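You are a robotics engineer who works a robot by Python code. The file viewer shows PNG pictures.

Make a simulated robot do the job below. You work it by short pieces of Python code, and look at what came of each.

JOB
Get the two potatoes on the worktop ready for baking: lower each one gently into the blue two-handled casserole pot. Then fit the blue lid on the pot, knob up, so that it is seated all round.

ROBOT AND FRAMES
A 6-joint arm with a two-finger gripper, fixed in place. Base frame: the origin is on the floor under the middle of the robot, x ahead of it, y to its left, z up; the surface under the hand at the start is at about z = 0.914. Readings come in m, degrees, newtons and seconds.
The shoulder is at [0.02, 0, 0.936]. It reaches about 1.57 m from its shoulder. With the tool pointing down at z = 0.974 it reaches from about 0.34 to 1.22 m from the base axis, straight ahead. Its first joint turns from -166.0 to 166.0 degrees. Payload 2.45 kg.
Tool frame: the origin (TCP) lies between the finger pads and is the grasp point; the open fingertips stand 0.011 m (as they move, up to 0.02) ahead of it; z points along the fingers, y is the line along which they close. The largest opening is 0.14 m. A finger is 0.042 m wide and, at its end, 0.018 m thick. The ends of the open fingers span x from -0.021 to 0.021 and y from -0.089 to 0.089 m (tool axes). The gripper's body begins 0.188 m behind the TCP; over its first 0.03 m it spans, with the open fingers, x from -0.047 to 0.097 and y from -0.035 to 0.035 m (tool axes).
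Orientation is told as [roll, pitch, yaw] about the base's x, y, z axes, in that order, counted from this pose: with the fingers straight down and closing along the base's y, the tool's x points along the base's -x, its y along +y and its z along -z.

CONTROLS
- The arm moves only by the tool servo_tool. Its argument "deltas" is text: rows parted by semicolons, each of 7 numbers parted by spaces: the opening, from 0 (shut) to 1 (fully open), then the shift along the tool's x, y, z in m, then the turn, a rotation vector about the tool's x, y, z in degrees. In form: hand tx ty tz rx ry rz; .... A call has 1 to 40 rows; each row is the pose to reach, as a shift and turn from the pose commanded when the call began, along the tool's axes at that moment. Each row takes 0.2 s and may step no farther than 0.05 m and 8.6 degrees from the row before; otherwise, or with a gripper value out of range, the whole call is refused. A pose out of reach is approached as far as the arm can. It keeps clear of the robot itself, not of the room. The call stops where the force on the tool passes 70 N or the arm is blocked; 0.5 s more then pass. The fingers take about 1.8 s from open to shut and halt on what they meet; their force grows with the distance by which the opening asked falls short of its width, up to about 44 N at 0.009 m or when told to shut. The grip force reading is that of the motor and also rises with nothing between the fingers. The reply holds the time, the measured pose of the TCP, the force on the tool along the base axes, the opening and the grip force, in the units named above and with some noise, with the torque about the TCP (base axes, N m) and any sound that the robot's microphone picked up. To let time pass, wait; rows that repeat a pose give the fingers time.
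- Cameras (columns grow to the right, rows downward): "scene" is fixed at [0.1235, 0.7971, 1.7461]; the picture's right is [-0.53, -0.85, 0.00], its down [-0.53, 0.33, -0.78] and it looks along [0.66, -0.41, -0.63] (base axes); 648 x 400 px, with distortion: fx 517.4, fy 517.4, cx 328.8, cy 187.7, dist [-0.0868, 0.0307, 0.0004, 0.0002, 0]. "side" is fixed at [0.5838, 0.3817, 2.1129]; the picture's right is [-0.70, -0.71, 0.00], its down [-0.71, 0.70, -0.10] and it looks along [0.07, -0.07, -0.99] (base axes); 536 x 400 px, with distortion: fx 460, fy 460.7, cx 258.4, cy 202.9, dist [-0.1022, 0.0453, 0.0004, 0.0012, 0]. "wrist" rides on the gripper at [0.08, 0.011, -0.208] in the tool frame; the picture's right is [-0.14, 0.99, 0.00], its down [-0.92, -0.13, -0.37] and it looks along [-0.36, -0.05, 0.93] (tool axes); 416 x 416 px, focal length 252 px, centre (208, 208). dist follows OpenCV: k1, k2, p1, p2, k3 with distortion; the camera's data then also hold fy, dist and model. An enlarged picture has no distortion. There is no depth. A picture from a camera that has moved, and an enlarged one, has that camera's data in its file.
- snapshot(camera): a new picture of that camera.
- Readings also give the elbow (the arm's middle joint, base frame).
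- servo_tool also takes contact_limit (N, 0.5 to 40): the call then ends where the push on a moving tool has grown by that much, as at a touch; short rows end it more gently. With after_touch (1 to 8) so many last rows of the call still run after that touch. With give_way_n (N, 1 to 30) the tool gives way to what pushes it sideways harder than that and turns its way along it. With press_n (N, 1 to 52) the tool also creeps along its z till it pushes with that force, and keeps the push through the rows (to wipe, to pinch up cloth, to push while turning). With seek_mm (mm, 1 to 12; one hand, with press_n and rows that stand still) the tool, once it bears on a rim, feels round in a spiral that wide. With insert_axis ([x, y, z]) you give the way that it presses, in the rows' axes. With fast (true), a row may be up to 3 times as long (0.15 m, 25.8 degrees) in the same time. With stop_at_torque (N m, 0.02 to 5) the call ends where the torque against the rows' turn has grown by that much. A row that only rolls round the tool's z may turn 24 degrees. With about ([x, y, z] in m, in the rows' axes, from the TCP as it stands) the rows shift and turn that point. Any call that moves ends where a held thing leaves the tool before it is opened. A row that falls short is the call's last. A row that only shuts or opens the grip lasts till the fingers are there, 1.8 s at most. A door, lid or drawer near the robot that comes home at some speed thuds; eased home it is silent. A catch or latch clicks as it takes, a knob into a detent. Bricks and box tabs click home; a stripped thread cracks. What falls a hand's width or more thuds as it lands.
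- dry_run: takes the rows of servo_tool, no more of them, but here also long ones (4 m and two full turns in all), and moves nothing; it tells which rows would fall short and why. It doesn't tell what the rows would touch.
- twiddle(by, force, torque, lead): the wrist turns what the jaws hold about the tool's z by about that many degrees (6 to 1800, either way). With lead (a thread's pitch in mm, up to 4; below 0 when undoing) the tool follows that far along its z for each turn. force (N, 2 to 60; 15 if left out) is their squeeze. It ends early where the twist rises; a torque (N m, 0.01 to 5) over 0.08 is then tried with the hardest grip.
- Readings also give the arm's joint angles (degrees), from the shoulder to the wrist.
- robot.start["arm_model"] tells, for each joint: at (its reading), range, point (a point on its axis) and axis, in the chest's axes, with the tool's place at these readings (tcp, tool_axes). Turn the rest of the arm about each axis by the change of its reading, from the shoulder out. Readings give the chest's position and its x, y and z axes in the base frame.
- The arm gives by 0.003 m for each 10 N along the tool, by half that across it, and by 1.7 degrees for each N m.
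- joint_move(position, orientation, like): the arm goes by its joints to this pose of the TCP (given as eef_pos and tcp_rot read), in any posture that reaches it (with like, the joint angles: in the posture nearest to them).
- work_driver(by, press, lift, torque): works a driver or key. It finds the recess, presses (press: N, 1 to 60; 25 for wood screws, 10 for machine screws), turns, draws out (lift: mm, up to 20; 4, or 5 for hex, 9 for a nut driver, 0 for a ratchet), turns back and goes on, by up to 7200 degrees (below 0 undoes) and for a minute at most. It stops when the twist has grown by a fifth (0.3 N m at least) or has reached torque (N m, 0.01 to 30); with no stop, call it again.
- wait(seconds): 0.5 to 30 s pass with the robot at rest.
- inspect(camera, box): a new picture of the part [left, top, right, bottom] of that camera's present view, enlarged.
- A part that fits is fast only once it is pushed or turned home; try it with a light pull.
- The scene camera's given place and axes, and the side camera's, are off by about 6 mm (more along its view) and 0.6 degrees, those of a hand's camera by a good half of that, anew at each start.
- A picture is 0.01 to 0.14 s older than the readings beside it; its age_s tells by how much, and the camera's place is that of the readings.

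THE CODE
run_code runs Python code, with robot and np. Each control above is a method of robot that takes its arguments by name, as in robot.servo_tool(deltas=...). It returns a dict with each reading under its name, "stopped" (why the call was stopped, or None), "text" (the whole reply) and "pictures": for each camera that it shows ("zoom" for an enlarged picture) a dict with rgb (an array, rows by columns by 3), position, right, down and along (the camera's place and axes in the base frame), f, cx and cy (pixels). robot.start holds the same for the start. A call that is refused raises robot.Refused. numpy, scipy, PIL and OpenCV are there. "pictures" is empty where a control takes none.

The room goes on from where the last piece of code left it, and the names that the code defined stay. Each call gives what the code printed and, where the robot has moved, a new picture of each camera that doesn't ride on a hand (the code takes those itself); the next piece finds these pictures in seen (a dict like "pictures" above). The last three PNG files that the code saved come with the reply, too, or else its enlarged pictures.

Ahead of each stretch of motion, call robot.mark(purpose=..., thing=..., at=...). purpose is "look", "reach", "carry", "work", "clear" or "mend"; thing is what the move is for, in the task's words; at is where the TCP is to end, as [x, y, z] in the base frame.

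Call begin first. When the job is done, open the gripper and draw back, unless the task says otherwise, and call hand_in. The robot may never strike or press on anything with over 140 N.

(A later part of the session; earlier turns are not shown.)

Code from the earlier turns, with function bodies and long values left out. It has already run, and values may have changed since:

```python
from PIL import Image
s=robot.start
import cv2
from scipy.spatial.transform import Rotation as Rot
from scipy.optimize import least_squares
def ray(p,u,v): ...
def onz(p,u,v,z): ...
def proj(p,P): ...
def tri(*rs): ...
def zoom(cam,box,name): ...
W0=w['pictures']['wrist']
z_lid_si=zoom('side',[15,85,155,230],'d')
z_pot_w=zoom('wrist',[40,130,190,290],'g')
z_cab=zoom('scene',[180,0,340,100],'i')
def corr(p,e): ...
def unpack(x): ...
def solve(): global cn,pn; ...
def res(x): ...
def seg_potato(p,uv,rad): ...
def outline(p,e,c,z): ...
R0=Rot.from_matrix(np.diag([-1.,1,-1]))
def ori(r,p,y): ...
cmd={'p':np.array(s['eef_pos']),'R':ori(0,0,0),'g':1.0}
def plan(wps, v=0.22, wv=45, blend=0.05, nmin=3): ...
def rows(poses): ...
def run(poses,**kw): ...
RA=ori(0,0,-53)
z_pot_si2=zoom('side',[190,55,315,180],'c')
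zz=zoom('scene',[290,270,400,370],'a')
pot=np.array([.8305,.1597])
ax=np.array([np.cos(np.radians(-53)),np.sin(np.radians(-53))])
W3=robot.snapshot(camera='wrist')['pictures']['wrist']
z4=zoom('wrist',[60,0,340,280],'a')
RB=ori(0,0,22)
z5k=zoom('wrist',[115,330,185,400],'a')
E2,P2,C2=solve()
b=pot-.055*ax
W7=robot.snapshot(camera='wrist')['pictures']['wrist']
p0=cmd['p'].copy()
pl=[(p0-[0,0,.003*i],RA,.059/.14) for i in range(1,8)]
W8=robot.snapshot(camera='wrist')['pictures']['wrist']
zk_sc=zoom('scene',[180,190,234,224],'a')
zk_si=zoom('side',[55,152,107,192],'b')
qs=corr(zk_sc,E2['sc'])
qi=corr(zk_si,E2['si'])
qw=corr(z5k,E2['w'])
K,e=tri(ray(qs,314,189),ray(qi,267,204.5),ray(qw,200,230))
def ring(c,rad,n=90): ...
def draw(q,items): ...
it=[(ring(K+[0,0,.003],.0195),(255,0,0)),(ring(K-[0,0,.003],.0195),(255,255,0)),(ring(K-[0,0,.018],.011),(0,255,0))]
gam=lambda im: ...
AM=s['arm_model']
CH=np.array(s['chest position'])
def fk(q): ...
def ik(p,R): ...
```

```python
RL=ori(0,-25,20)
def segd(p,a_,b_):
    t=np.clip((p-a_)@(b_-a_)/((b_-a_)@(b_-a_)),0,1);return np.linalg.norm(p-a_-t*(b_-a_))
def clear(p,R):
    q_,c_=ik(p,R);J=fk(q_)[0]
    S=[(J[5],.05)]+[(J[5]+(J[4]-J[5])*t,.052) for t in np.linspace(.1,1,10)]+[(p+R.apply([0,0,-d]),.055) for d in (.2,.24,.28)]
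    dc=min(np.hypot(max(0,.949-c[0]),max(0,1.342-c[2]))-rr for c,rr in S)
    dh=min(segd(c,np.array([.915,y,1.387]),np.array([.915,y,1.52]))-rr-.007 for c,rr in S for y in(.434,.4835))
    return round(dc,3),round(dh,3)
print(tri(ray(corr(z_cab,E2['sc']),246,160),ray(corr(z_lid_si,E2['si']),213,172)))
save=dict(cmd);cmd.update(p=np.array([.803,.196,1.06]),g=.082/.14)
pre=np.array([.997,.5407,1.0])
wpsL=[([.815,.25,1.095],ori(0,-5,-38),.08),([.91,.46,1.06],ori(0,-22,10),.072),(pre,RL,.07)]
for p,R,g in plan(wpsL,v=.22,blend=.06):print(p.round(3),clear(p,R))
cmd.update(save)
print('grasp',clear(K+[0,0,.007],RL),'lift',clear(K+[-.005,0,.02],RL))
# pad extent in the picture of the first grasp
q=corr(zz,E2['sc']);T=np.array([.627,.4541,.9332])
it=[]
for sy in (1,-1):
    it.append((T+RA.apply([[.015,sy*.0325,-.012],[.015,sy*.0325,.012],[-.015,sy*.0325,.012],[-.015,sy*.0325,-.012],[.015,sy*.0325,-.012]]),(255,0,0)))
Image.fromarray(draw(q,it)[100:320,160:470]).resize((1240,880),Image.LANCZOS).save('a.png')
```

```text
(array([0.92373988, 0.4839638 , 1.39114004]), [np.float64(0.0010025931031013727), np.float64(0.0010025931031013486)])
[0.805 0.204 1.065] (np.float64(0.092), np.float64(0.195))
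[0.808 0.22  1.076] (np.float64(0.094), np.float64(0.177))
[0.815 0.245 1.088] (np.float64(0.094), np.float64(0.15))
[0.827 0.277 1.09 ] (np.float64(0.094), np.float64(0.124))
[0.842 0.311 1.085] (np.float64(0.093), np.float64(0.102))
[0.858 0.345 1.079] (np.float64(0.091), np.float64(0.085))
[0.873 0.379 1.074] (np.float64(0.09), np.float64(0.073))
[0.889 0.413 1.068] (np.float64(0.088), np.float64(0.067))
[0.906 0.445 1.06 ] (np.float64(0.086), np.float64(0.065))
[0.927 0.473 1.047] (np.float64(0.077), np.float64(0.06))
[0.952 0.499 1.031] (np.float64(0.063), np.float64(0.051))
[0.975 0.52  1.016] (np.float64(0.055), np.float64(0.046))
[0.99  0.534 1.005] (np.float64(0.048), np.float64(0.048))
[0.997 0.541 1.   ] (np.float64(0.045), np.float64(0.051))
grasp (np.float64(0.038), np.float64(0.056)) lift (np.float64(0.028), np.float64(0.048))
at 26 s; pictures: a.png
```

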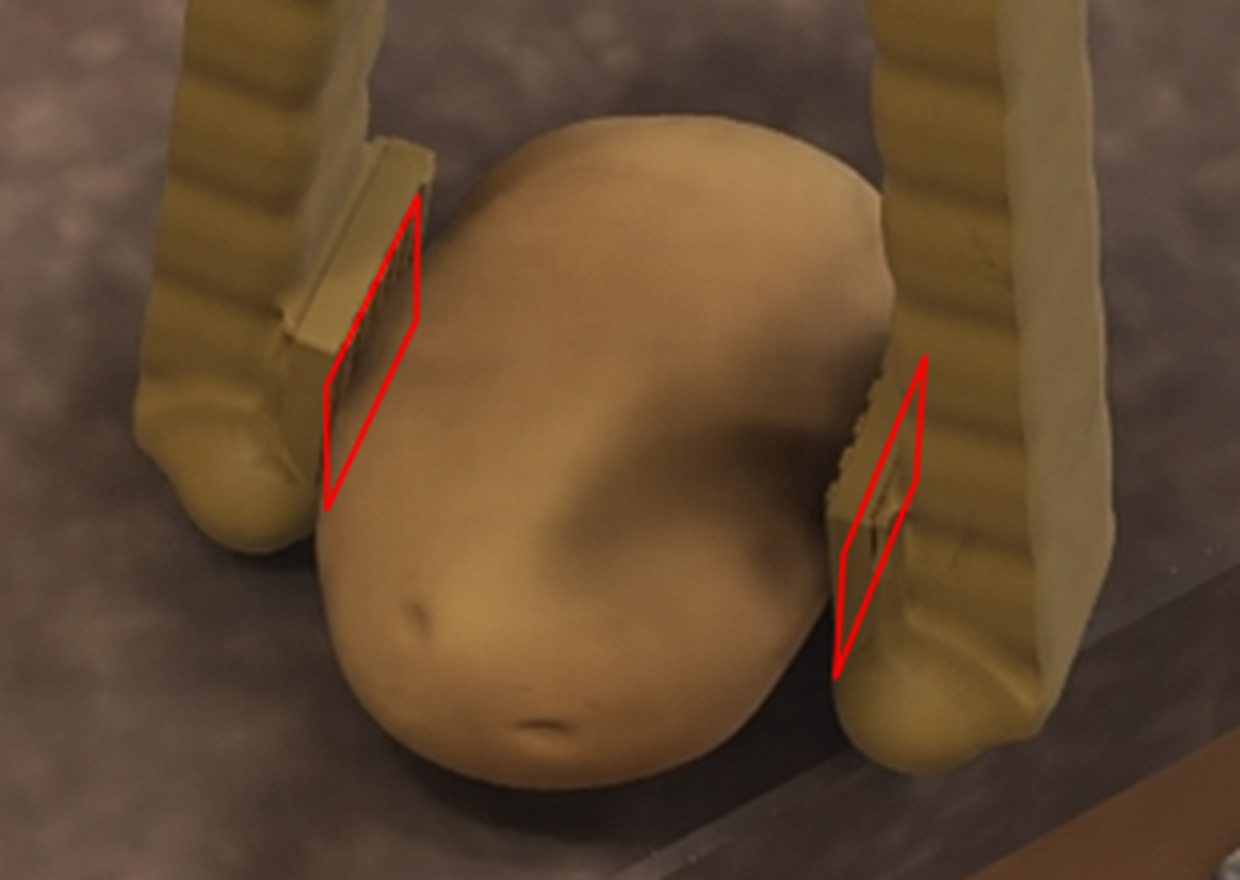

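```python
p0=cmd['p'].copy()
robot.mark(purpose='clear',thing='second potato',at=[.803,.196,1.06])
p1=p0-[0,0,.0012]
pre_=[(p1,RA,.059/.14),(p1,RA,.082/.14)]
save=dict(cmd);cmd.update(p=p1,g=.082/.14)
pl=pre_+plan([([p0[0],p0[1],.99],RA,.082),([.803,.196,1.06],RA,.082)],v=.2)
cmd.update(save)
r=run(pl)
W9=robot.snapshot(camera='wrist')['pictures']['wrist']
z9=zoom('wrist',[70,70,350,350],'a')
robot.mark(purpose='reach',thing='knob of the blue lid',at=[1.049,.56,.967])
pl=plan(wpsL,v=.22,blend=.06)
print(len(pl),robot.dry_run(deltas=rows(pl))['text'])
r=run(pl)
W10=robot.snapshot(camera='wrist')['pictures']['wrist']
Image.fromarray(W10['rgb']).resize((832,832),Image.LANCZOS).save('w1.png')
uv=proj(corr(W10,E2['w']),K)[0];print(uv)
z10=zoom('wrist',[int(uv[0])-40,int(uv[1])-40,int(uv[0])+40,int(uv[1])+40],'b')
```

```text
time: 28.6
eef_pos: [0.8008, 0.2, 1.0608]
tcp_rot: [0.2, -0.1, -53.0]
ft_force: [-0.6, 0.2, 0.6]
wrist_torque: [0.01, 0.0, -0.02]
opening: 0.0818
grasp_force: 0.1
joint angles: [-14.3, 20.3, 0.0, 95.4, 0.1, 64.2, 67.3]
elbow: [0.2985, 0.0671, 1.5762]
joints allow a turn about the tool's z of: [100.0, -240.0]
 | stopped: None | cmd [0.803 0.196 1.06 ]
a (416, 416, 3) {'position': array([0.7625, 0.2685, 1.268 ]), 'right': array([0.8751, 0.484 , 0.0046]), 'down': array([ 0.4486, -0.8146,  0.3677]), 'along': array([ 0.1817, -0.3197, -0.93  ]), 'f': 374.2, 'cx': 205.0, 'cy': 205.0, 'age_s': 0.125}
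14 every row is in reach
time: 31.9
eef_pos: [0.9961, 0.5425, 0.998]
tcp_rot: [0.2, -24.9, 19.8]
ft_force: [0.1, 0.2, 0.6]
wrist_torque: [-0.02, -0.02, 0.0]
opening: 0.0706
grasp_force: 0.1
joint angles: [-30.3, 37.1, 0.0, 76.5, -6.4, 42.0, 14.3]
elbow: [0.4175, 0.2332, 1.4643]
joints allow a turn about the tool's z of: [150.0, -180.0]
 | stopped: None | cmd [0.997  0.5407 1.    ]
[208.87906198 215.54658562]
b (416, 416, 3) {'position': array([0.8422, 0.4993, 1.1531]), 'right': array([-0.2187,  0.974 ,  0.0603]), 'down': array([0.6826, 0.1086, 0.7227]), 'along': array([ 0.6972,  0.1992, -0.6886]), 'f': 1309.8, 'cx': 208.0, 'cy': 171.6, 'age_s': 0.104}
at 32 s; pictures: scene, side, a.png, w1.png, b.png
```

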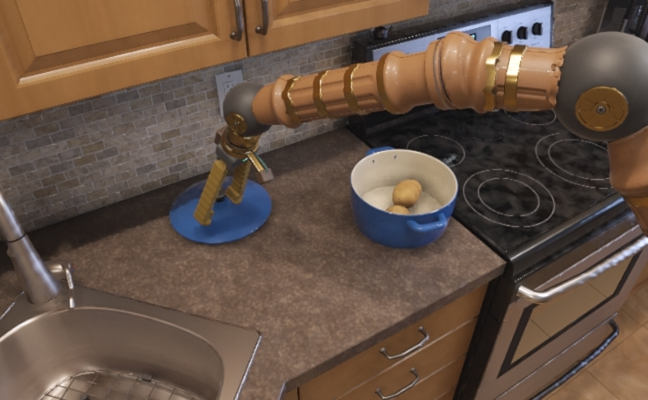

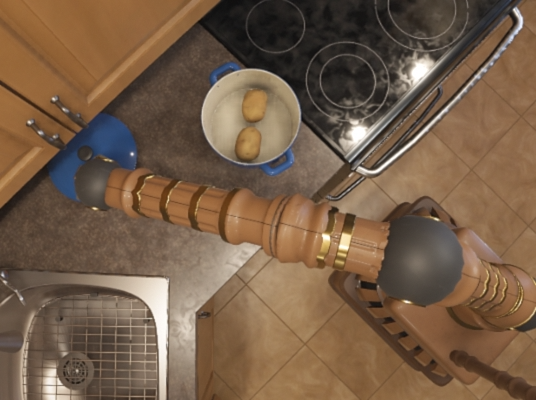

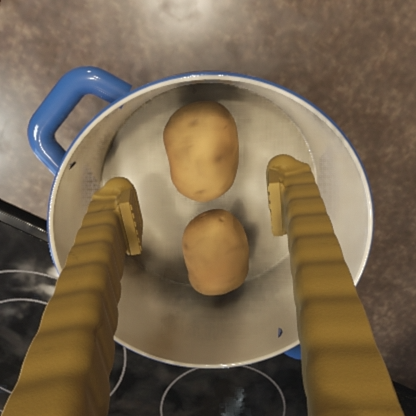

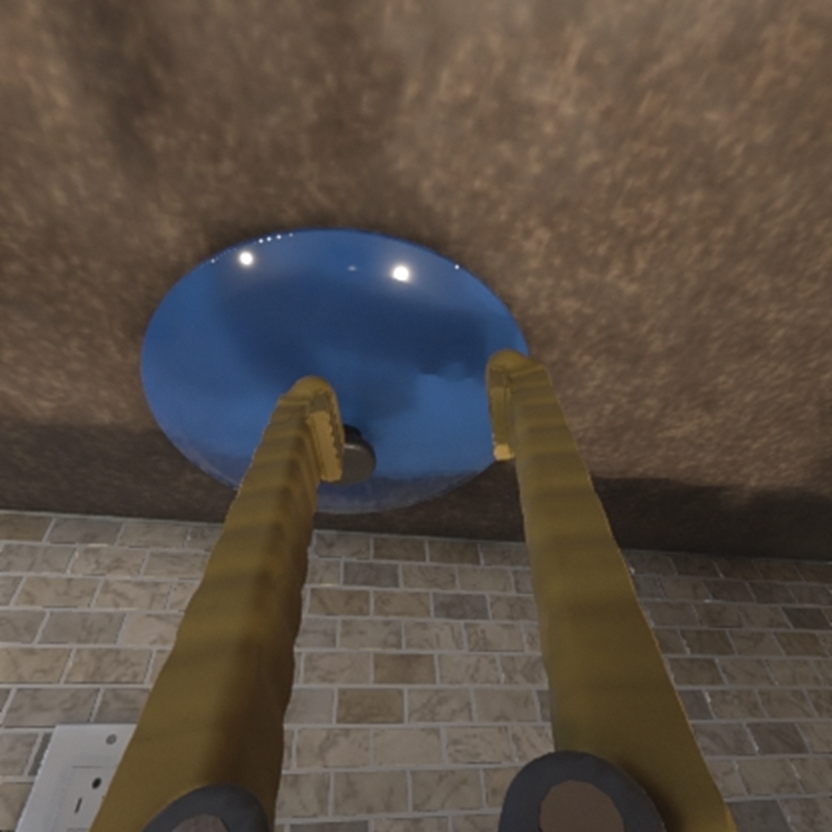

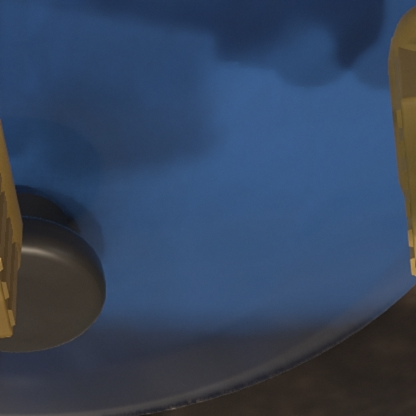

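```python
print(r['text'])
zl_w=zoom('wrist',[62,85,272,295],'a')
zl_sc=zoom('scene',[155,155,285,255],'b')
zl_si=zoom('side',[35,105,145,215],'c')
```

```text
time: 31.9
eef_pos: [0.9961, 0.5425, 0.998]
tcp_rot: [0.2, -24.9, 19.8]
ft_force: [0.1, 0.2, 0.6]
wrist_torque: [-0.02, -0.02, 0.0]
opening: 0.0706
grasp_force: 0.1
joint angles: [-30.3, 37.1, 0.0, 76.5, -6.4, 42.0, 14.3]
elbow: [0.4175, 0.2332, 1.4643]
joints allow a turn about the tool's z of: [150.0, -180.0]
chest position: [-0.0015, -0.0, 0.9357]
chest axes: [[1.0, -0.0004, -0.0001], [0.0004, 1.0, -0.0001], [0.0001, 0.0001, 1.0]]
a (416, 416, 3) {'position': array([0.8422, 0.4993, 1.1531]), 'right': array([-0.2187,  0.974 ,  0.0603]), 'down': array([0.6826, 0.1086, 0.7227]), 'along': array([ 0.6972,  0.1992, -0.6886]), 'f': 499.0, 'cx': 289.2, 'cy': 243.7, 'age_s': 0.104}
b (398, 648, 3) {'position': array([0.1235, 0.7971, 1.7461]), 'right': array([-0.5266, -0.8501,  0.    ]), 'down': array([-0.5331,  0.3302, -0.779 ]), 'along': array([ 0.6622, -0.4102, -0.6271]), 'f': 2036.3, 'cx': 755.9, 'cy': 130.1, 'age_s': 0.118}
c (396, 536, 3) {'position': array([0.5838, 0.3817, 2.1129]), 'right': array([-0.7031, -0.7111,  0.    ]), 'down': array([-0.7073,  0.6994, -0.103 ]), 'along': array([ 0.0733, -0.0724, -0.9947]), 'f': 1612.1, 'cx': 871.0, 'cy': 352.4, 'age_s': 0.122}
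at 32 s; pictures: a.png, b.png, c.png
```

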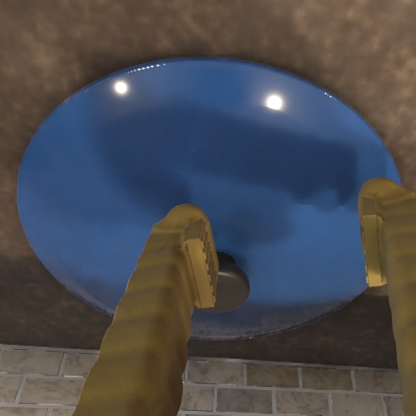

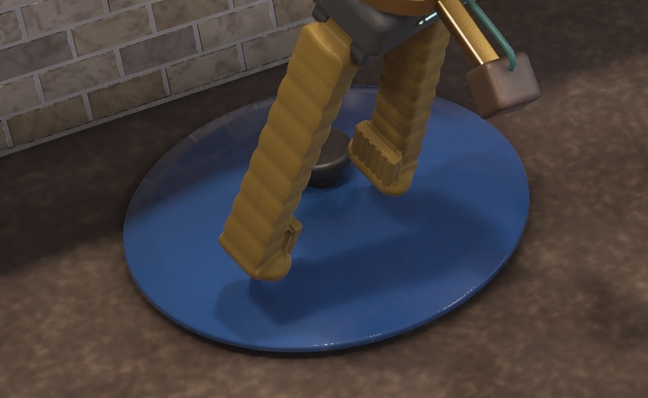

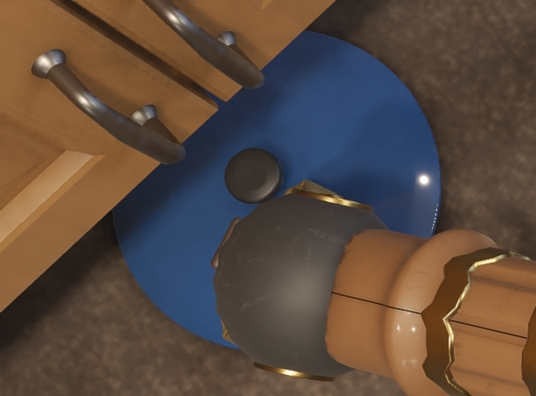

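```python
def circfit(q,uv,z,rad=None):
    X=np.array([onz(q,u,v,z)[:2] for u,v in uv])
    sol=least_squares(lambda c:np.linalg.norm(X-c[:2],axis=1)-(rad or c[2]),[*X.mean(0),.1]);return sol.x.round(4),np.abs(sol.fun).max().round(4)
print('side knob',onz(corr(zl_si,E2['si']),253.5,175.5,K[2]))
print('wrist rim',circfit(corr(zl_w,E2['w']),[(17,195),(40,128),(100,79),(200,57),(290,75),(360,117),(395,165),(340,305),(280,332),(220,339),(90,305),(40,260)],.9194))
print('scene rim',circfit(corr(zl_sc,E2['sc']),[(123,240),(150,172),(220,117),(480,116),(530,195),(500,273),(420,329),(300,352),(200,334),(143,291)],.9194))
print('wrist knob',circfit(corr(z10,E2['w']),[(106,291),(90,249),(60,225),(25,215),(90,326),(50,348),(15,352)],K[2]))
K2=onz(corr(zl_si,E2['si']),253.5,175.5,K[2])
for t in (25,28,30,32):
    Rt=ori(0,-t,20);print(t,clear(K2+[.004,0,.006],Rt),clear(K2+[-.005,0,.02],Rt),clear(K2+[-.05,-.018,.04],Rt))
```

```text
side knob [1.07577625 0.51686251 0.96172093]
wrist rim (array([1.077 , 0.5181, 0.1231]), np.float64(0.0015))
scene rim (array([1.0726, 0.5167, 0.1236]), np.float64(0.0017))
wrist knob (array([1.0801, 0.5142, 0.0262]), np.float64(0.0006))
25 (np.float64(0.024), np.float64(0.046)) (np.float64(0.016), np.float64(0.036)) (np.float64(0.021), np.float64(0.034))
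28 (np.float64(0.035), np.float64(0.055)) (np.float64(0.029), np.float64(0.046)) (np.float64(0.037), np.float64(0.047))
30 (np.float64(0.044), np.float64(0.062)) (np.float64(0.038), np.float64(0.054)) (np.float64(0.047), np.float64(0.056))
32 (np.float64(0.053), np.float64(0.069)) (np.float64(0.047), np.float64(0.062)) (np.float64(0.058), np.float64(0.066))
at 32 s; pictures: none, as the robot has not moved
```

```python
K2=np.array([1.076,.5175,.9617]);RL2=ori(0,-29,20);fw=np.array([np.cos(np.radians(20)),np.sin(np.radians(20)),0])
cmd['p']=cmd['p']+np.array([-.0008,.0015,-.001])
pG=K2+.003*fw+[0,0,.009]
robot.mark(purpose='reach',thing='knob of the blue lid',at=list(pG))
pl=plan([(K2-.036*fw+[0,0,.034],RL2,.072),(pG,RL2,.068)],v=.11,blend=.02)
print([clear(p,R) for p,R,g in pl])
r=run(pl)
W11=robot.snapshot(camera='wrist')['pictures']['wrist']
Image.fromarray(W11['rgb']).resize((832,832),Image.LANCZOS).save('w1.png')
z11=zoom('wrist',[153,153,263,263],'a')
z11s=zoom('scene',[185,170,255,225],'b')
```

```text
[(np.float64(0.045), np.float64(0.052)), (np.float64(0.042), np.float64(0.052)), (np.float64(0.039), np.float64(0.052)), (np.float64(0.036), np.float64(0.05)), (np.float64(0.035), np.float64(0.052)), (np.float64(0.038), np.float64(0.053)), (np.float64(0.037), np.float64(0.055)), (np.float64(0.038), np.float64(0.056))]
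time: 33.9
eef_pos: [1.0773, 0.5197, 0.9712]
tcp_rot: [-0.2, -28.9, 20.2]
ft_force: [0.1, -1.0, 0.1]
wrist_torque: [0.04, -0.03, 0.04]
opening: 0.0674
grasp_force: 0.2
joint angles: [-27.1, 41.6, 0.0, 71.9, -5.8, 37.9, 10.7]
elbow: [0.463, 0.2287, 1.4266]
joints allow a turn about the tool's z of: [160.0, -180.0]
 | stopped: None | cmd [1.0788 0.5185 0.9707]
a (416, 416, 3) {'position': array([0.9133, 0.4718, 1.1147]), 'right': array([-0.2268,  0.9719,  0.0624]), 'down': array([0.6331, 0.0984, 0.7678]), 'along': array([ 0.7401,  0.2137, -0.6376]), 'f': 952.6, 'cx': 208.0, 'cy': 208.0, 'age_s': 0.101}
b (398, 648, 3) {'position': array([0.1235, 0.7971, 1.7461]), 'right': array([-0.5266, -0.8501,  0.    ]), 'down': array([-0.5331,  0.3302, -0.779 ]), 'along': array([ 0.6622, -0.4102, -0.6271]), 'f': 3716.7, 'cx': 1109.5, 'cy': 128.0, 'age_s': 0.115}
at 34 s; pictures: scene, side, w1.png, a.png, b.png
```

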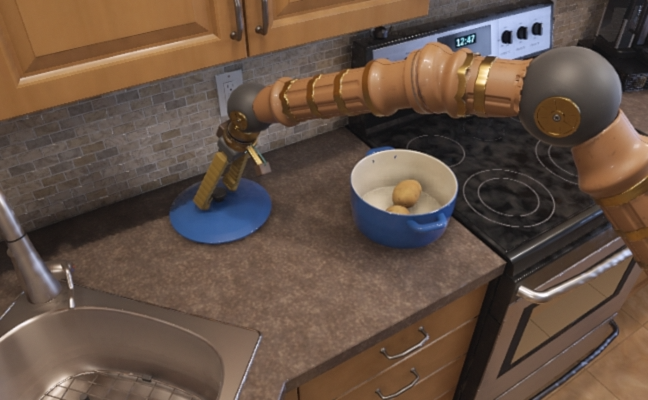

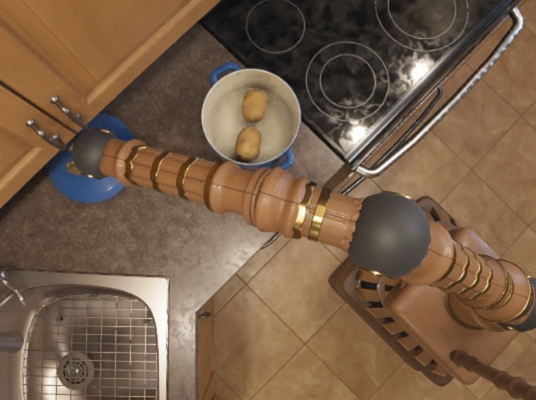

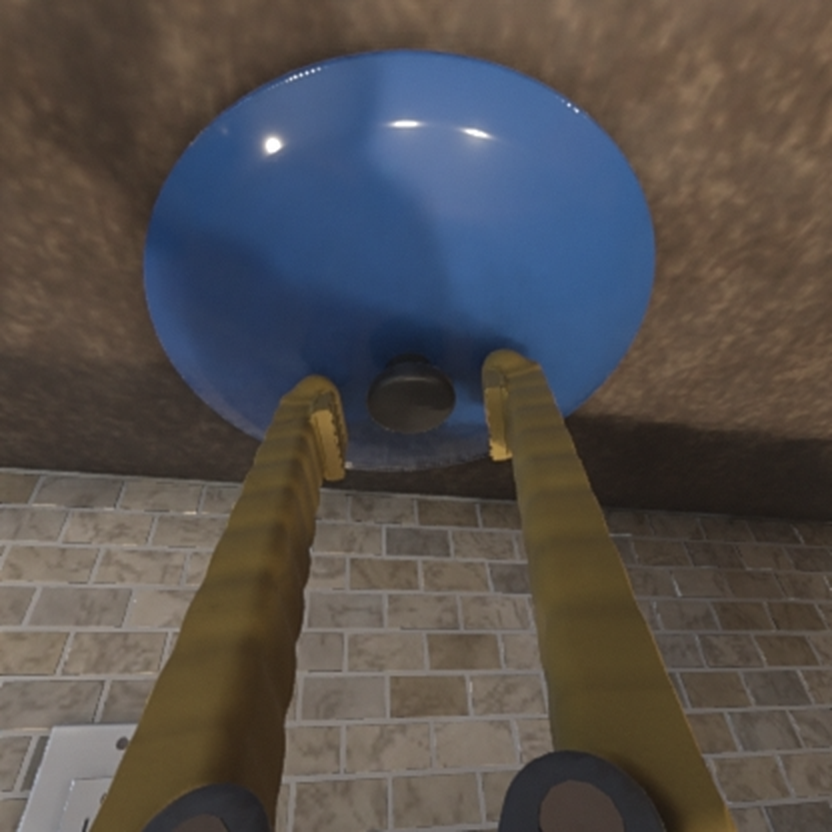

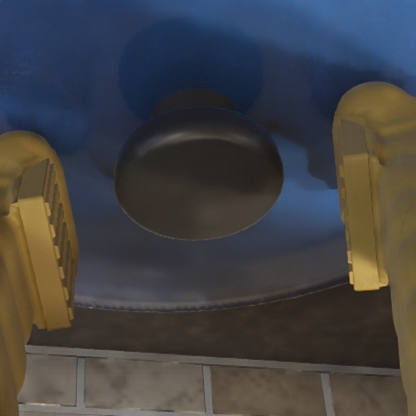

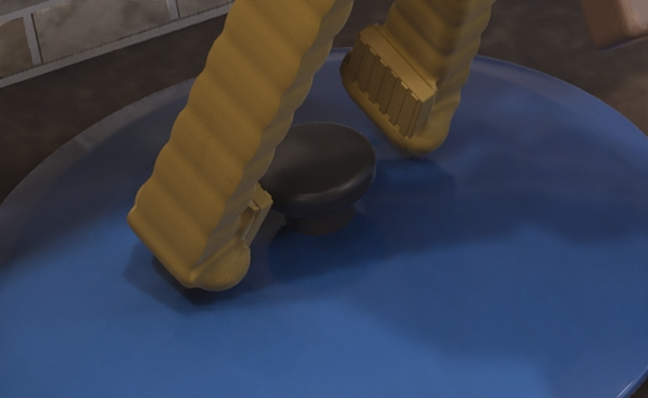

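```python
qs=corr(z11s,E2['sc']);qw=corr(z11,E2['w'])
T=np.array(r['eef_pos']);Rm=ori(*r['tcp_rot'])
for n,a_,b_ in [('pad top near',(423,105),(43,196)),('pad top far',(358,41),(70,326)),('pad low near',(410,138),(52,161)),('pad low far',(345,79),(77,262)),('knob',(312,170),(199,174)),('tip ball -y',(420,134),(22,165)),('tip ball +y',(222,263),(370,117))]:
    X,e=tri(ray(qs,*a_),ray(qw,*b_));print(n,X.round(4),Rm.inv().apply(X-T).round(4),np.round(e,4))
print(circfit(corr(W11,E2['w']),np.array([(144,270),(180,158),(280,80),(400,49),(520,72),(620,150),(655,255),(620,360),(570,411),(400,471),(250,434),(175,365)])/2,.9194))
print(onz(qw,199,174,K2[2]))
```

```text
pad top near [1.0648 0.4804 0.9826] [ 0.0166 -0.0326 -0.0221] [0.0014 0.0014]
pad top far [1.0903 0.4902 0.9973] [-0.0144 -0.0323 -0.0218] [0.0021 0.0021]
pad low near [1.0768 0.4825 0.9612] [ 0.0165 -0.0347  0.0025] [0.0013 0.0013]
pad low far [1.1047 0.4922 0.9706] [-0.0139 -0.0352  0.0085] [0.0003 0.0003]
knob [1.0743 0.5177 0.9636] [ 0.0068 -0.0008  0.005 ] [0.0007 0.0007]
tip ball -y [1.0866 0.4758 0.9539] [ 0.014  -0.0444  0.0122] [0.0017 0.0017]
tip ball +y [1.0574 0.5572 0.9538] [0.0134 0.0421 0.0123] [0.0011 0.0011]
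(array([1.0766, 0.518 , 0.1229]), np.float64(0.0012))
[1.0772549 0.5184948 0.9617   ]
at 34 s; pictures: none, as the robot has not moved
```

```python
sd=np.array([-fw[1],fw[0],0])
p0=cmd['p'].copy();pG=p0+.0045*fw-.0008*sd+[0,0,-.002]
robot.mark(purpose='reach',thing='knob of the blue lid',at=list(pG))
r=run([((p0+pG)/2,RL2,.063/.14),(pG,RL2,.056/.14),(pG,RL2,.027/.14),(pG,RL2,.027/.14)])
W12=robot.snapshot(camera='wrist')['pictures']['wrist']
Image.fromarray(W12['rgb']).resize((832,832),Image.LANCZOS).save('w1.png')
z12=zoom('wrist',[153,153,263,263],'a')
z12s=zoom('scene',[185,170,255,225],'b')
r12=r
z12l=robot.inspect(camera='wrist',box=[55,0,345,290])['pictures']['zoom']
```

```text
time: 35.8
eef_pos: [1.0817, 0.5179, 0.9739]
tcp_rot: [0.0, -29.3, 20.1]
ft_force: [-3.8, -1.8, 7.2]
mean force: [-1.32, -0.15, 5.89]
wrist_torque: [-0.44, 0.1, 0.31]
opening: 0.0381
grasp_force: 43.6
joint angles: [-27.0, 41.8, 0.0, 71.5, -5.4, 37.7, 10.3]
elbow: [0.4697, 0.2282, 1.4257]
joints allow a turn about the tool's z of: [160.0, -180.0]
 | stopped: None | cmd [1.0833 0.5193 0.9687]
a (416, 416, 3) {'position': array([0.9177, 0.4721, 1.1145]), 'right': array([-0.2258,  0.9719,  0.0663]), 'down': array([0.6287, 0.0933, 0.7721]), 'along': array([ 0.7441,  0.216 , -0.6321]), 'f': 952.6, 'cx': 208.0, 'cy': 208.0, 'age_s': 0.098}
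b (398, 648, 3) {'position': array([0.1235, 0.7971, 1.7461]), 'right': array([-0.5266, -0.8501,  0.    ]), 'down': array([-0.5331,  0.3302, -0.779 ]), 'along': array([ 0.6622, -0.4102, -0.6271]), 'f': 3716.7, 'cx': 1109.5, 'cy': 128.0, 'age_s': 0.112}
at 36 s; pictures: scene, side, w1.png, a.png, b.png
```

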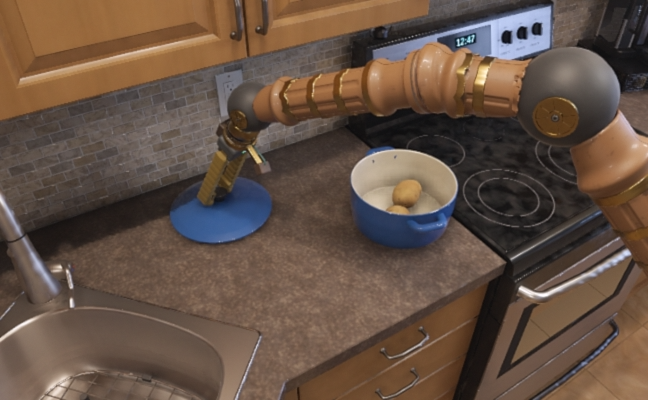

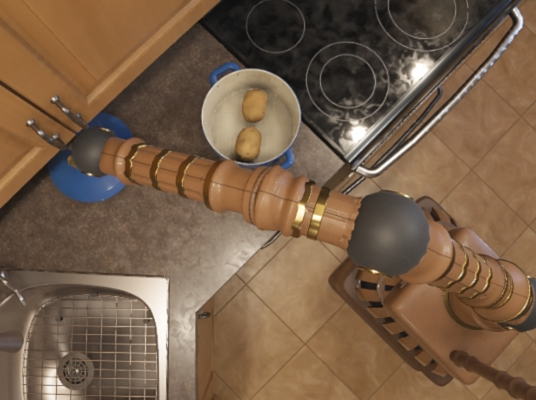

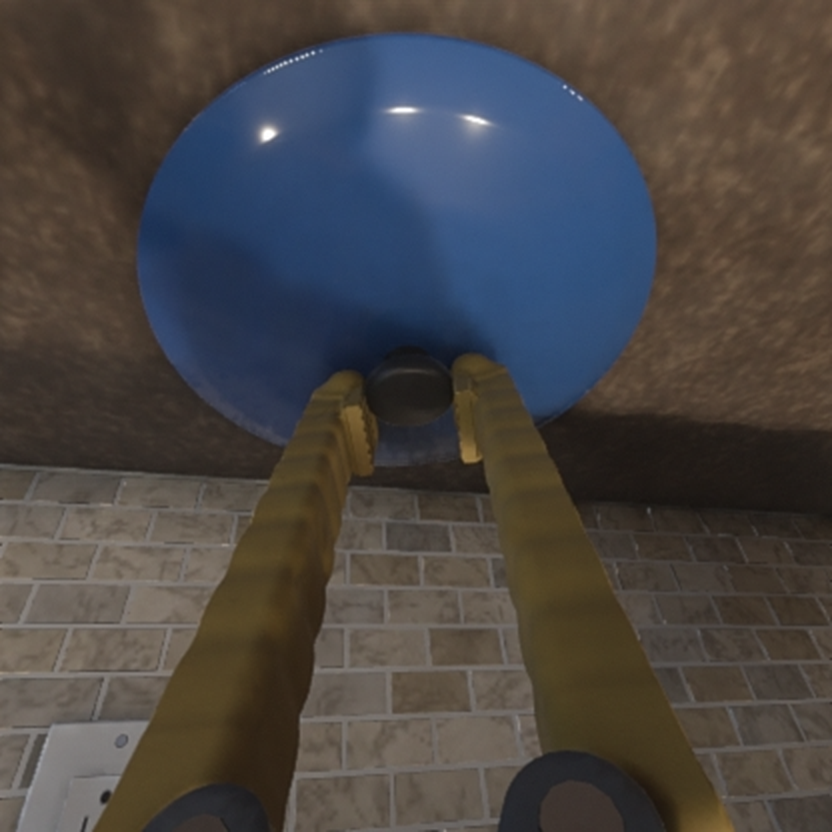

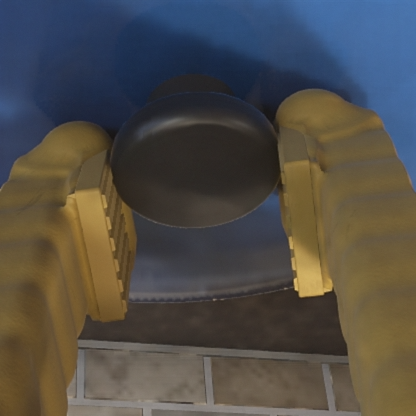

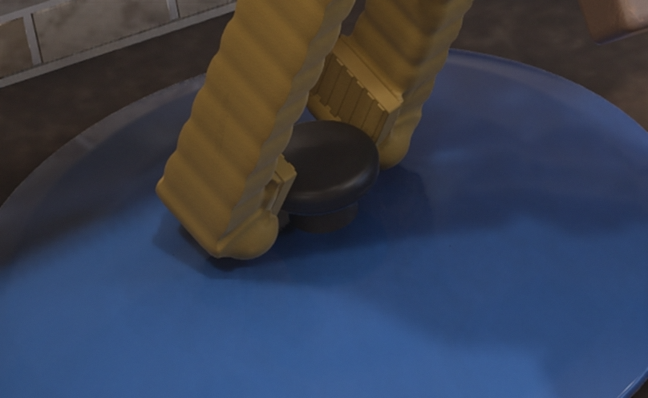

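```python
robot.mark(purpose='carry',thing='blue lid',at=[.834,.162,1.077])
p0=cmd['p'].copy()
pl=plan([(p0+[0,0,.014],RL2,.027),(p0-.035*fw+[0,0,.024],RL2,.027)],v=.05,blend=.007)
print([clear(p,R) for p,R,g in pl])
r=run(pl)
W13=robot.snapshot(camera='wrist')['pictures']['wrist']
Image.fromarray(W13['rgb']).resize((832,832),Image.LANCZOS).save('w1.png')
z13=zoom('wrist',[153,153,263,263],'a')
z13s=zoom('scene',[160,160,300,260],'b')
```

```text
[(np.float64(0.035), np.float64(0.055)), (np.float64(0.032), np.float64(0.051)), (np.float64(0.028), np.float64(0.047)), (np.float64(0.028), np.float64(0.045)), (np.float64(0.029), np.float64(0.046)), (np.float64(0.03), np.float64(0.048)), (np.float64(0.031), np.float64(0.048)), (np.float64(0.032), np.float64(0.048)), (np.float64(0.032), np.float64(0.048))]
time: 37.8
eef_pos: [1.0494, 0.5063, 0.9938]
tcp_rot: [0.3, -29.1, 19.9]
ft_force: [0.5, 0.0, -11.1]
wrist_torque: [0.05, -0.11, -0.02]
opening: 0.0381
grasp_force: 43.6
joint angles: [-27.1, 38.3, 0.0, 75.9, -5.4, 36.9, 10.6]
elbow: [0.4407, 0.2203, 1.4532]
joints allow a turn about the tool's z of: [160.0, -180.0]
 | stopped: None | cmd [1.0504 0.5073 0.9927]
a (416, 416, 3) {'position': array([0.886 , 0.4592, 1.1354]), 'right': array([-0.2246,  0.9719,  0.0703]), 'down': array([0.6318, 0.0903, 0.7699]), 'along': array([ 0.742 ,  0.2174, -0.6343]), 'f': 952.6, 'cx': 208.0, 'cy': 208.0, 'age_s': 0.112}
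b (398, 648, 3) {'position': array([0.1235, 0.7971, 1.7461]), 'right': array([-0.5266, -0.8501,  0.    ]), 'down': array([-0.5331,  0.3302, -0.779 ]), 'along': array([ 0.6622, -0.4102, -0.6271]), 'f': 2038.1, 'cx': 716.7, 'cy': 110.0, 'age_s': 0.126}
at 38 s; pictures: scene, side, w1.png, a.png, b.png
```

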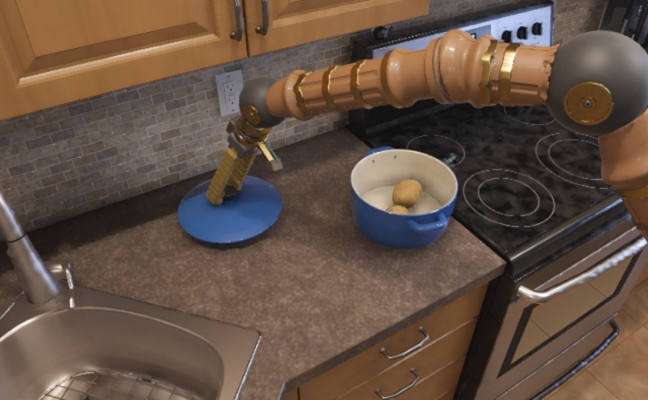

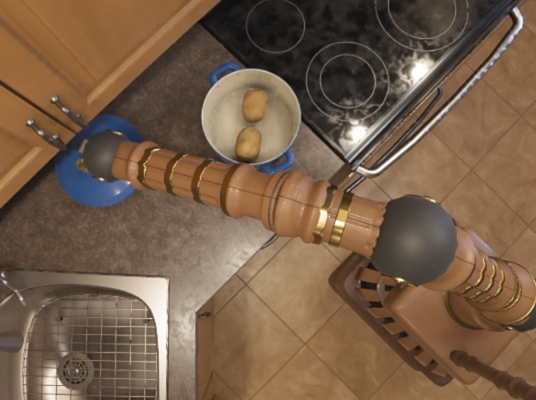

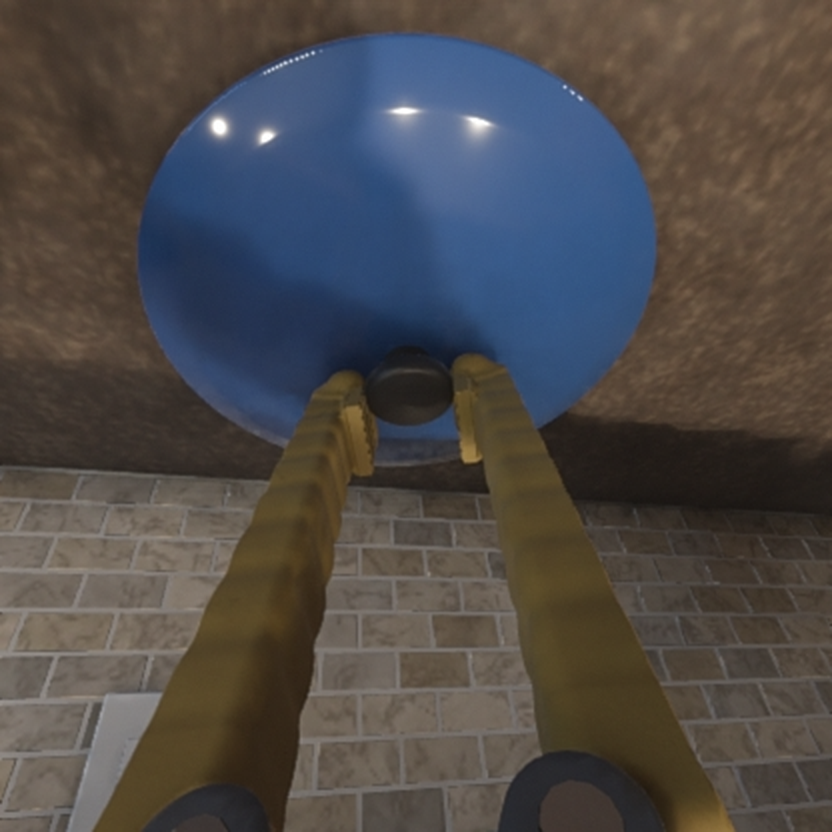

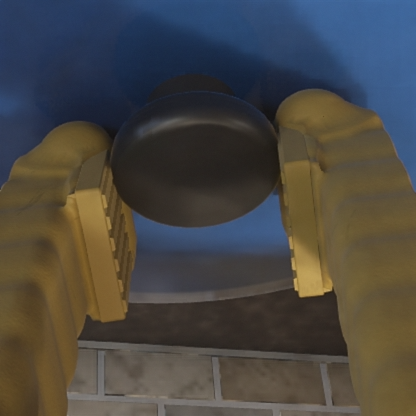

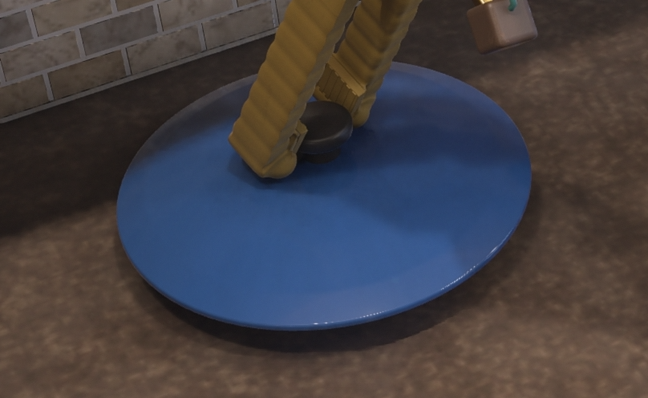

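```python
from scipy.ndimage import map_coordinates,gaussian_filter
def edgepts(q,c,rad,span=.008,n=120,sign=1):
    # outer edge of blue, searched along radii of a level circle
    im=q['rgb'].astype(float);B=gaussian_filter((im[...,2]-im[...,0])/(im.sum(2)+30),.7);out=[]
    for t in np.linspace(0,2*np.pi,n,endpoint=False):
        rr=np.linspace(rad-span,rad+span,81);uv=proj(q,np.c_[c[0]+rr*np.cos(t),c[1]+rr*np.sin(t),np.full(81,c[2])])
        if uv.min()<1 or uv[:,0].max()>im.shape[1]-2 or uv[:,1].max()>im.shape[0]-2:continue
        v=map_coordinates(B,[uv[:,1],uv[:,0]],order=1);g=-np.gradient(v);i=g.argmax()
        if 5<i<75 and v[:i].max()>.04 and v[:i].max()-v[i:].min()>.08:out.append(uv[i])
    return np.array(out)
def rfit(q,uv,z):
    X=np.array([onz(q,u,v,z)[:2] for u,v in uv])
    sol=least_squares(lambda c:np.linalg.norm(X-c[:2],axis=1)-c[2],[*X.mean(0),.1],loss='cauchy',f_scale=.0006);return sol.x.round(4),len(X),np.median(np.abs(sol.fun)).round(5)
def camtcp(Wp):
    Rc=np.array([Wp['right'],Wp['down'],Wp['along']]).T;Rc0=np.array([W0['right'],W0['down'],W0['along']]).T
    Rt=Rot.from_matrix(Rc@Rc0.T)*R0
    return Wp['position']-Rt.apply([.0795,.0112,-.2075]),(Rt*R0.inv()).as_euler('xyz',degrees=True).round(2)
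q=corr(z12l,E2['w']);L12=rfit(q,edgepts(q,[1.077,.517,.9194],.1225),.9194);print('lid at grasp',L12,camtcp(W12))
q=corr(W13,E2['w']);L13=rfit(q,edgepts(q,[1.045,.505,.94],.1225),.94);print('lid now',L13,camtcp(W13))
q=corr(z13s,E2['sc']);print('lid now scene',rfit(q,edgepts(q,[1.043,.505,.94],.1225),.94))
zp_sc=zoom('scene',[335,115,475,255],'a');zp_si=zoom('side',[185,50,320,185],'b')
cp=C2['potrim']
for n,p,k in (('W3',W3,'w'),('z4',z4,'w'),('W7',W7,'w'),('W8',W8,'w'),('z9',z9,'w'),('z0',z_pot_w,'w'),('si old',z_pot_si2,'si'),('si',zp_si,'si')):
    # inner edge of the blue line = outer edge of the cream rim
    q=corr(p,E2[k]);im=q['rgb'].astype(float);B=gaussian_filter(im[...,0],.6);o=[]
    for t in np.linspace(0,2*np.pi,120,endpoint=False):
        rr=np.linspace(.113,.125,61);uv=proj(q,np.c_[cp[0]+rr*np.cos(t),cp[1]+rr*np.sin(t),np.full(61,cp[2])])
        if uv.min()<1 or uv[:,0].max()>im.shape[1]-2 or uv[:,1].max()>im.shape[0]-2:continue
        v=map_coordinates(B,[uv[:,1],uv[:,0]],order=1);g=-np.gradient(v);i=g.argmax()
        if 3<i<57 and v[:i].max()-v[i:].min()>50:o.append(uv[i])
    print(n,rfit(q,o,cp[2]))
```

```text
lid at grasp (array([1.0785, 0.5171, 0.1237]), 88, np.float64(0.00019)) (array([1.08203169, 0.52023425, 0.97244322]), array([ 1.000e-02, -2.930e+01,  2.006e+01]))
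lid now (array([1.0458, 0.5046, 0.1235]), 93, np.float64(0.00018)) (array([1.04982676, 0.50763871, 0.9928643 ]), array([  0.3 , -29.15,  19.87]))
lid now scene (array([1.0423, 0.5036, 0.1231]), 94, np.float64(0.00053))
a (398, 648, 3) {'position': array([0.1235, 0.7971, 1.7461]), 'right': array([-0.5266, -0.8501,  0.    ]), 'down': array([-0.5331,  0.3302, -0.779 ]), 'along': array([ 0.6622, -0.4102, -0.6271]), 'f': 1458.4, 'cx': 107.4, 'cy': 206.5, 'age_s': 0.126}
b (396, 536, 3) {'position': array([0.5838, 0.3817, 2.1129]), 'right': array([-0.7031, -0.7111,  0.    ]), 'down': array([-0.7073,  0.6994, -0.103 ]), 'along': array([ 0.0733, -0.0724, -0.9947]), 'f': 1328.4, 'cx': 285.5, 'cy': 447.2, 'age_s': 0.096}
W3 (array([0.8285, 0.161 , 0.1201]), 43, np.float64(0.00012))
z4 (array([0.8278, 0.1597, 0.1202]), 108, np.float64(0.00013))
W7 (array([0.8275, 0.1614, 0.1199]), 83, np.float64(0.00018))
W8 (array([0.8283, 0.1589, 0.1201]), 78, np.float64(0.00011))
z9 (array([0.8293, 0.1596, 0.1199]), 99, np.float64(0.00012))
z0 (array([0.8292, 0.1602, 0.12  ]), 106, np.float64(0.00019))
si old (array([0.8299, 0.1606, 0.1199]), 120, np.float64(0.00014))
si (array([0.8298, 0.1605, 0.1199]), 116, np.float64(0.00013))
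at 38 s; pictures: a.png, b.png
```

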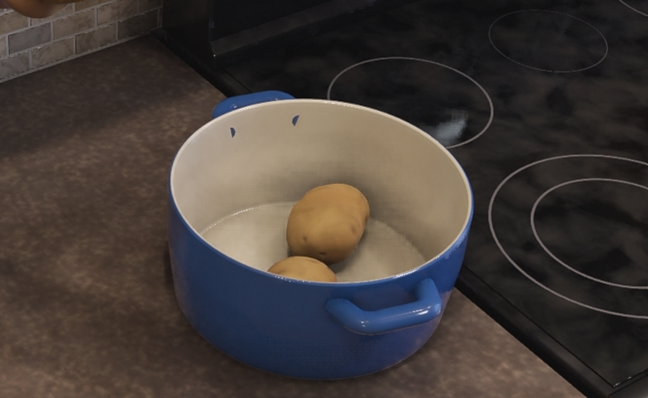

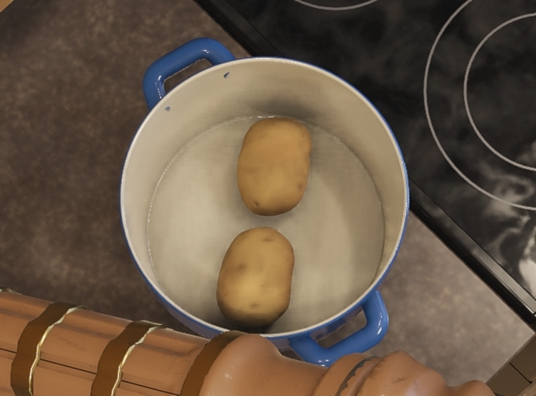

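```python
RL3=ori(-.15,-29.1,20)
robot.mark(purpose='carry',thing='blue lid',at=[.8335,.1628,1.077])
pl=plan([([.94,.465,1.068],RL3,.027),([.88,.39,1.118],RL3,.027),([.8335,.1628,1.118],RL3,.027),([.8335,.1628,1.096],RL3,.027)],v=.14,blend=.04)
print(len(pl),np.min([clear(p,R) for p,R,g in pl],0),robot.dry_run(deltas=rows(pl))['text'])
r=run(pl)
W14=robot.snapshot(camera='wrist')['pictures']['wrist']
Image.fromarray(W14['rgb']).resize((832,832),Image.LANCZOS).save('w1.png')
z14_sc=zoom('scene',[335,115,475,255],'a');z14_si=zoom('side',[185,50,320,185],'b')
```

```text
21 [0.033 0.044] every row is in reach
time: 42.6
eef_pos: [0.8347, 0.162, 1.0958]
tcp_rot: [-0.1, -29.0, 20.1]
ft_force: [0.5, 1.2, -12.1]
wrist_torque: [0.04, -0.09, -0.01]
opening: 0.0381
grasp_force: 44.0
joint angles: [-9.3, 10.9, 0.0, 109.7, 10.0, 31.2, -18.1]
elbow: [0.1977, 0.0316, 1.6132]
joints allow a turn about the tool's z of: [190.0, -150.0]
 | stopped: None | cmd [0.8335 0.1628 1.096 ]
a (398, 648, 3) {'position': array([0.1235, 0.7971, 1.7461]), 'right': array([-0.5266, -0.8501,  0.    ]), 'down': array([-0.5331,  0.3302, -0.779 ]), 'along': array([ 0.6622, -0.4102, -0.6271]), 'f': 1458.4, 'cx': 107.4, 'cy': 206.5, 'age_s': 0.103}
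b (396, 536, 3) {'position': array([0.5838, 0.3817, 2.1129]), 'right': array([-0.7031, -0.7111,  0.    ]), 'down': array([-0.7073,  0.6994, -0.103 ]), 'along': array([ 0.0733, -0.0724, -0.9947]), 'f': 1328.4, 'cx': 285.5, 'cy': 447.2, 'age_s': 0.106}
at 43 s; pictures: scene, side, w1.png, a.png, b.png
```

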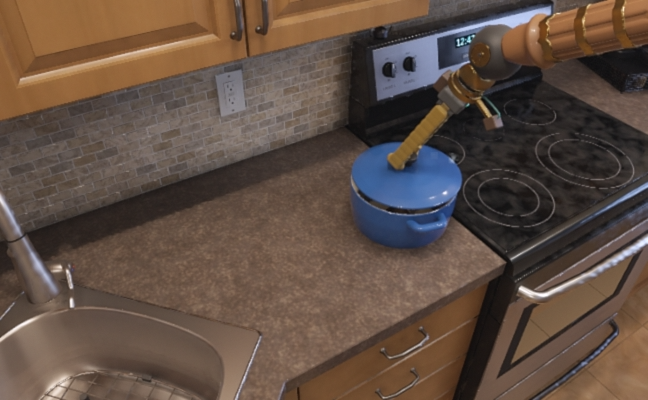

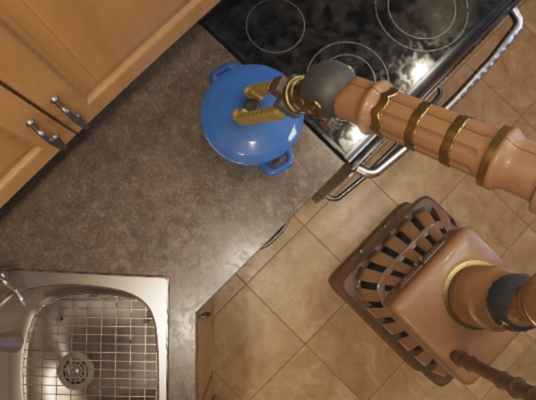

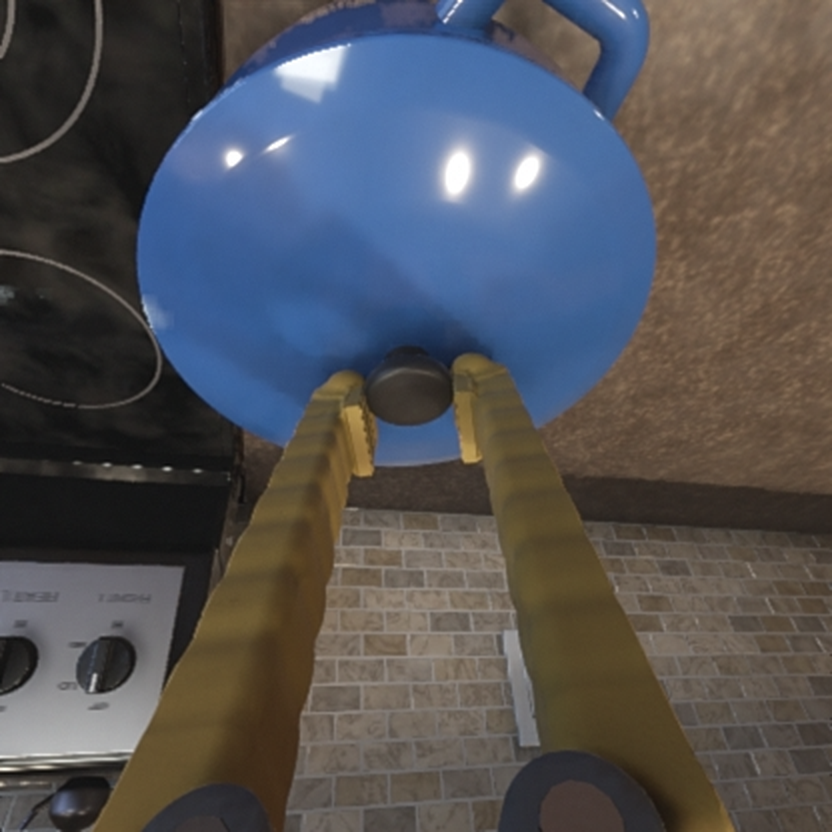

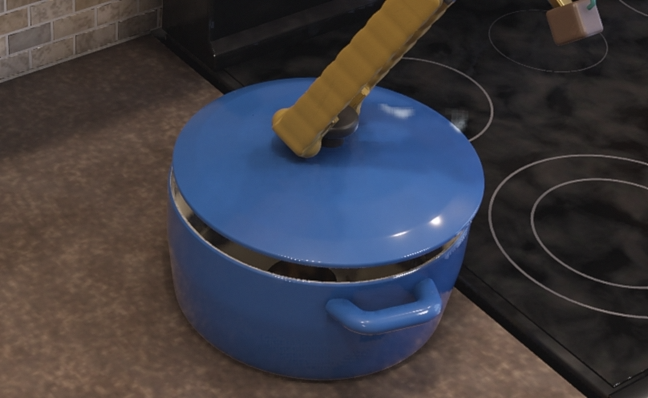

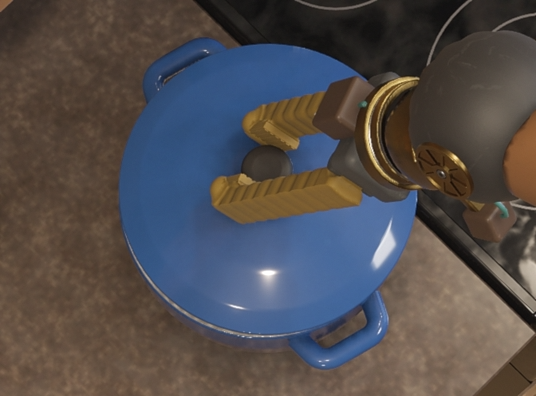

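```python
print(camtcp(W14))
for z in (1.040,1.043,1.046):
    out=[]
    for p,k in ((z14_sc,'sc'),(z14_si,'si'),(W14,'w')):
        q=corr(p,E2[k]);out.append(rfit(q,edgepts(q,[.829,.16,1.043],.1228),z)[0])
    print(z,out)
q=corr(zp_sc,E2['sc']);im=q['rgb'].astype(float);B=gaussian_filter(im[...,0],.6);o=[]
for t in np.linspace(0,2*np.pi,120,endpoint=False):
    rr=np.linspace(.113,.125,61);uv=proj(q,np.c_[cp[0]+rr*np.cos(t),cp[1]+rr*np.sin(t),np.full(61,cp[2])])
    v=map_coordinates(B,[uv[:,1],uv[:,0]],order=1);g=-np.gradient(v);i=g.argmax()
    if 3<i<57 and v[:i].max()-v[i:].min()>50:o.append(uv[i])
print('pot scene',rfit(q,o,cp[2]))
ims=[]
for p,k in ((z14_sc,'sc'),(z14_si,'si')):
    q=corr(p,E2[k]);im=q['rgb'].copy()
    for u,v in edgepts(q,[.829,.16,1.043],.1228):cv2.circle(im,(int(round(u)),int(round(v))),1,(255,0,0),-1)
    ims.append(im[:396])
Image.fromarray(np.hstack(ims)).save('a.png')
```

```text
(array([0.83410268, 0.16220975, 1.09521527]), array([  0.03, -28.99,  20.16]))
1.04 [array([0.8291, 0.1555, 0.1258]), array([0.8281, 0.1564, 0.1233]), array([0.832 , 0.1585, 0.1254])]
1.043 [array([0.8249, 0.1591, 0.124 ]), array([0.8275, 0.157 , 0.123 ]), array([0.8296, 0.1578, 0.1235])]
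1.046 [array([0.822 , 0.1618, 0.1234]), array([0.8268, 0.1576, 0.1226]), array([0.8271, 0.1572, 0.1216])]
pot scene (array([0.8299, 0.1604, 0.1201]), 120, np.float64(0.0002))
at 43 s; pictures: a.png
```

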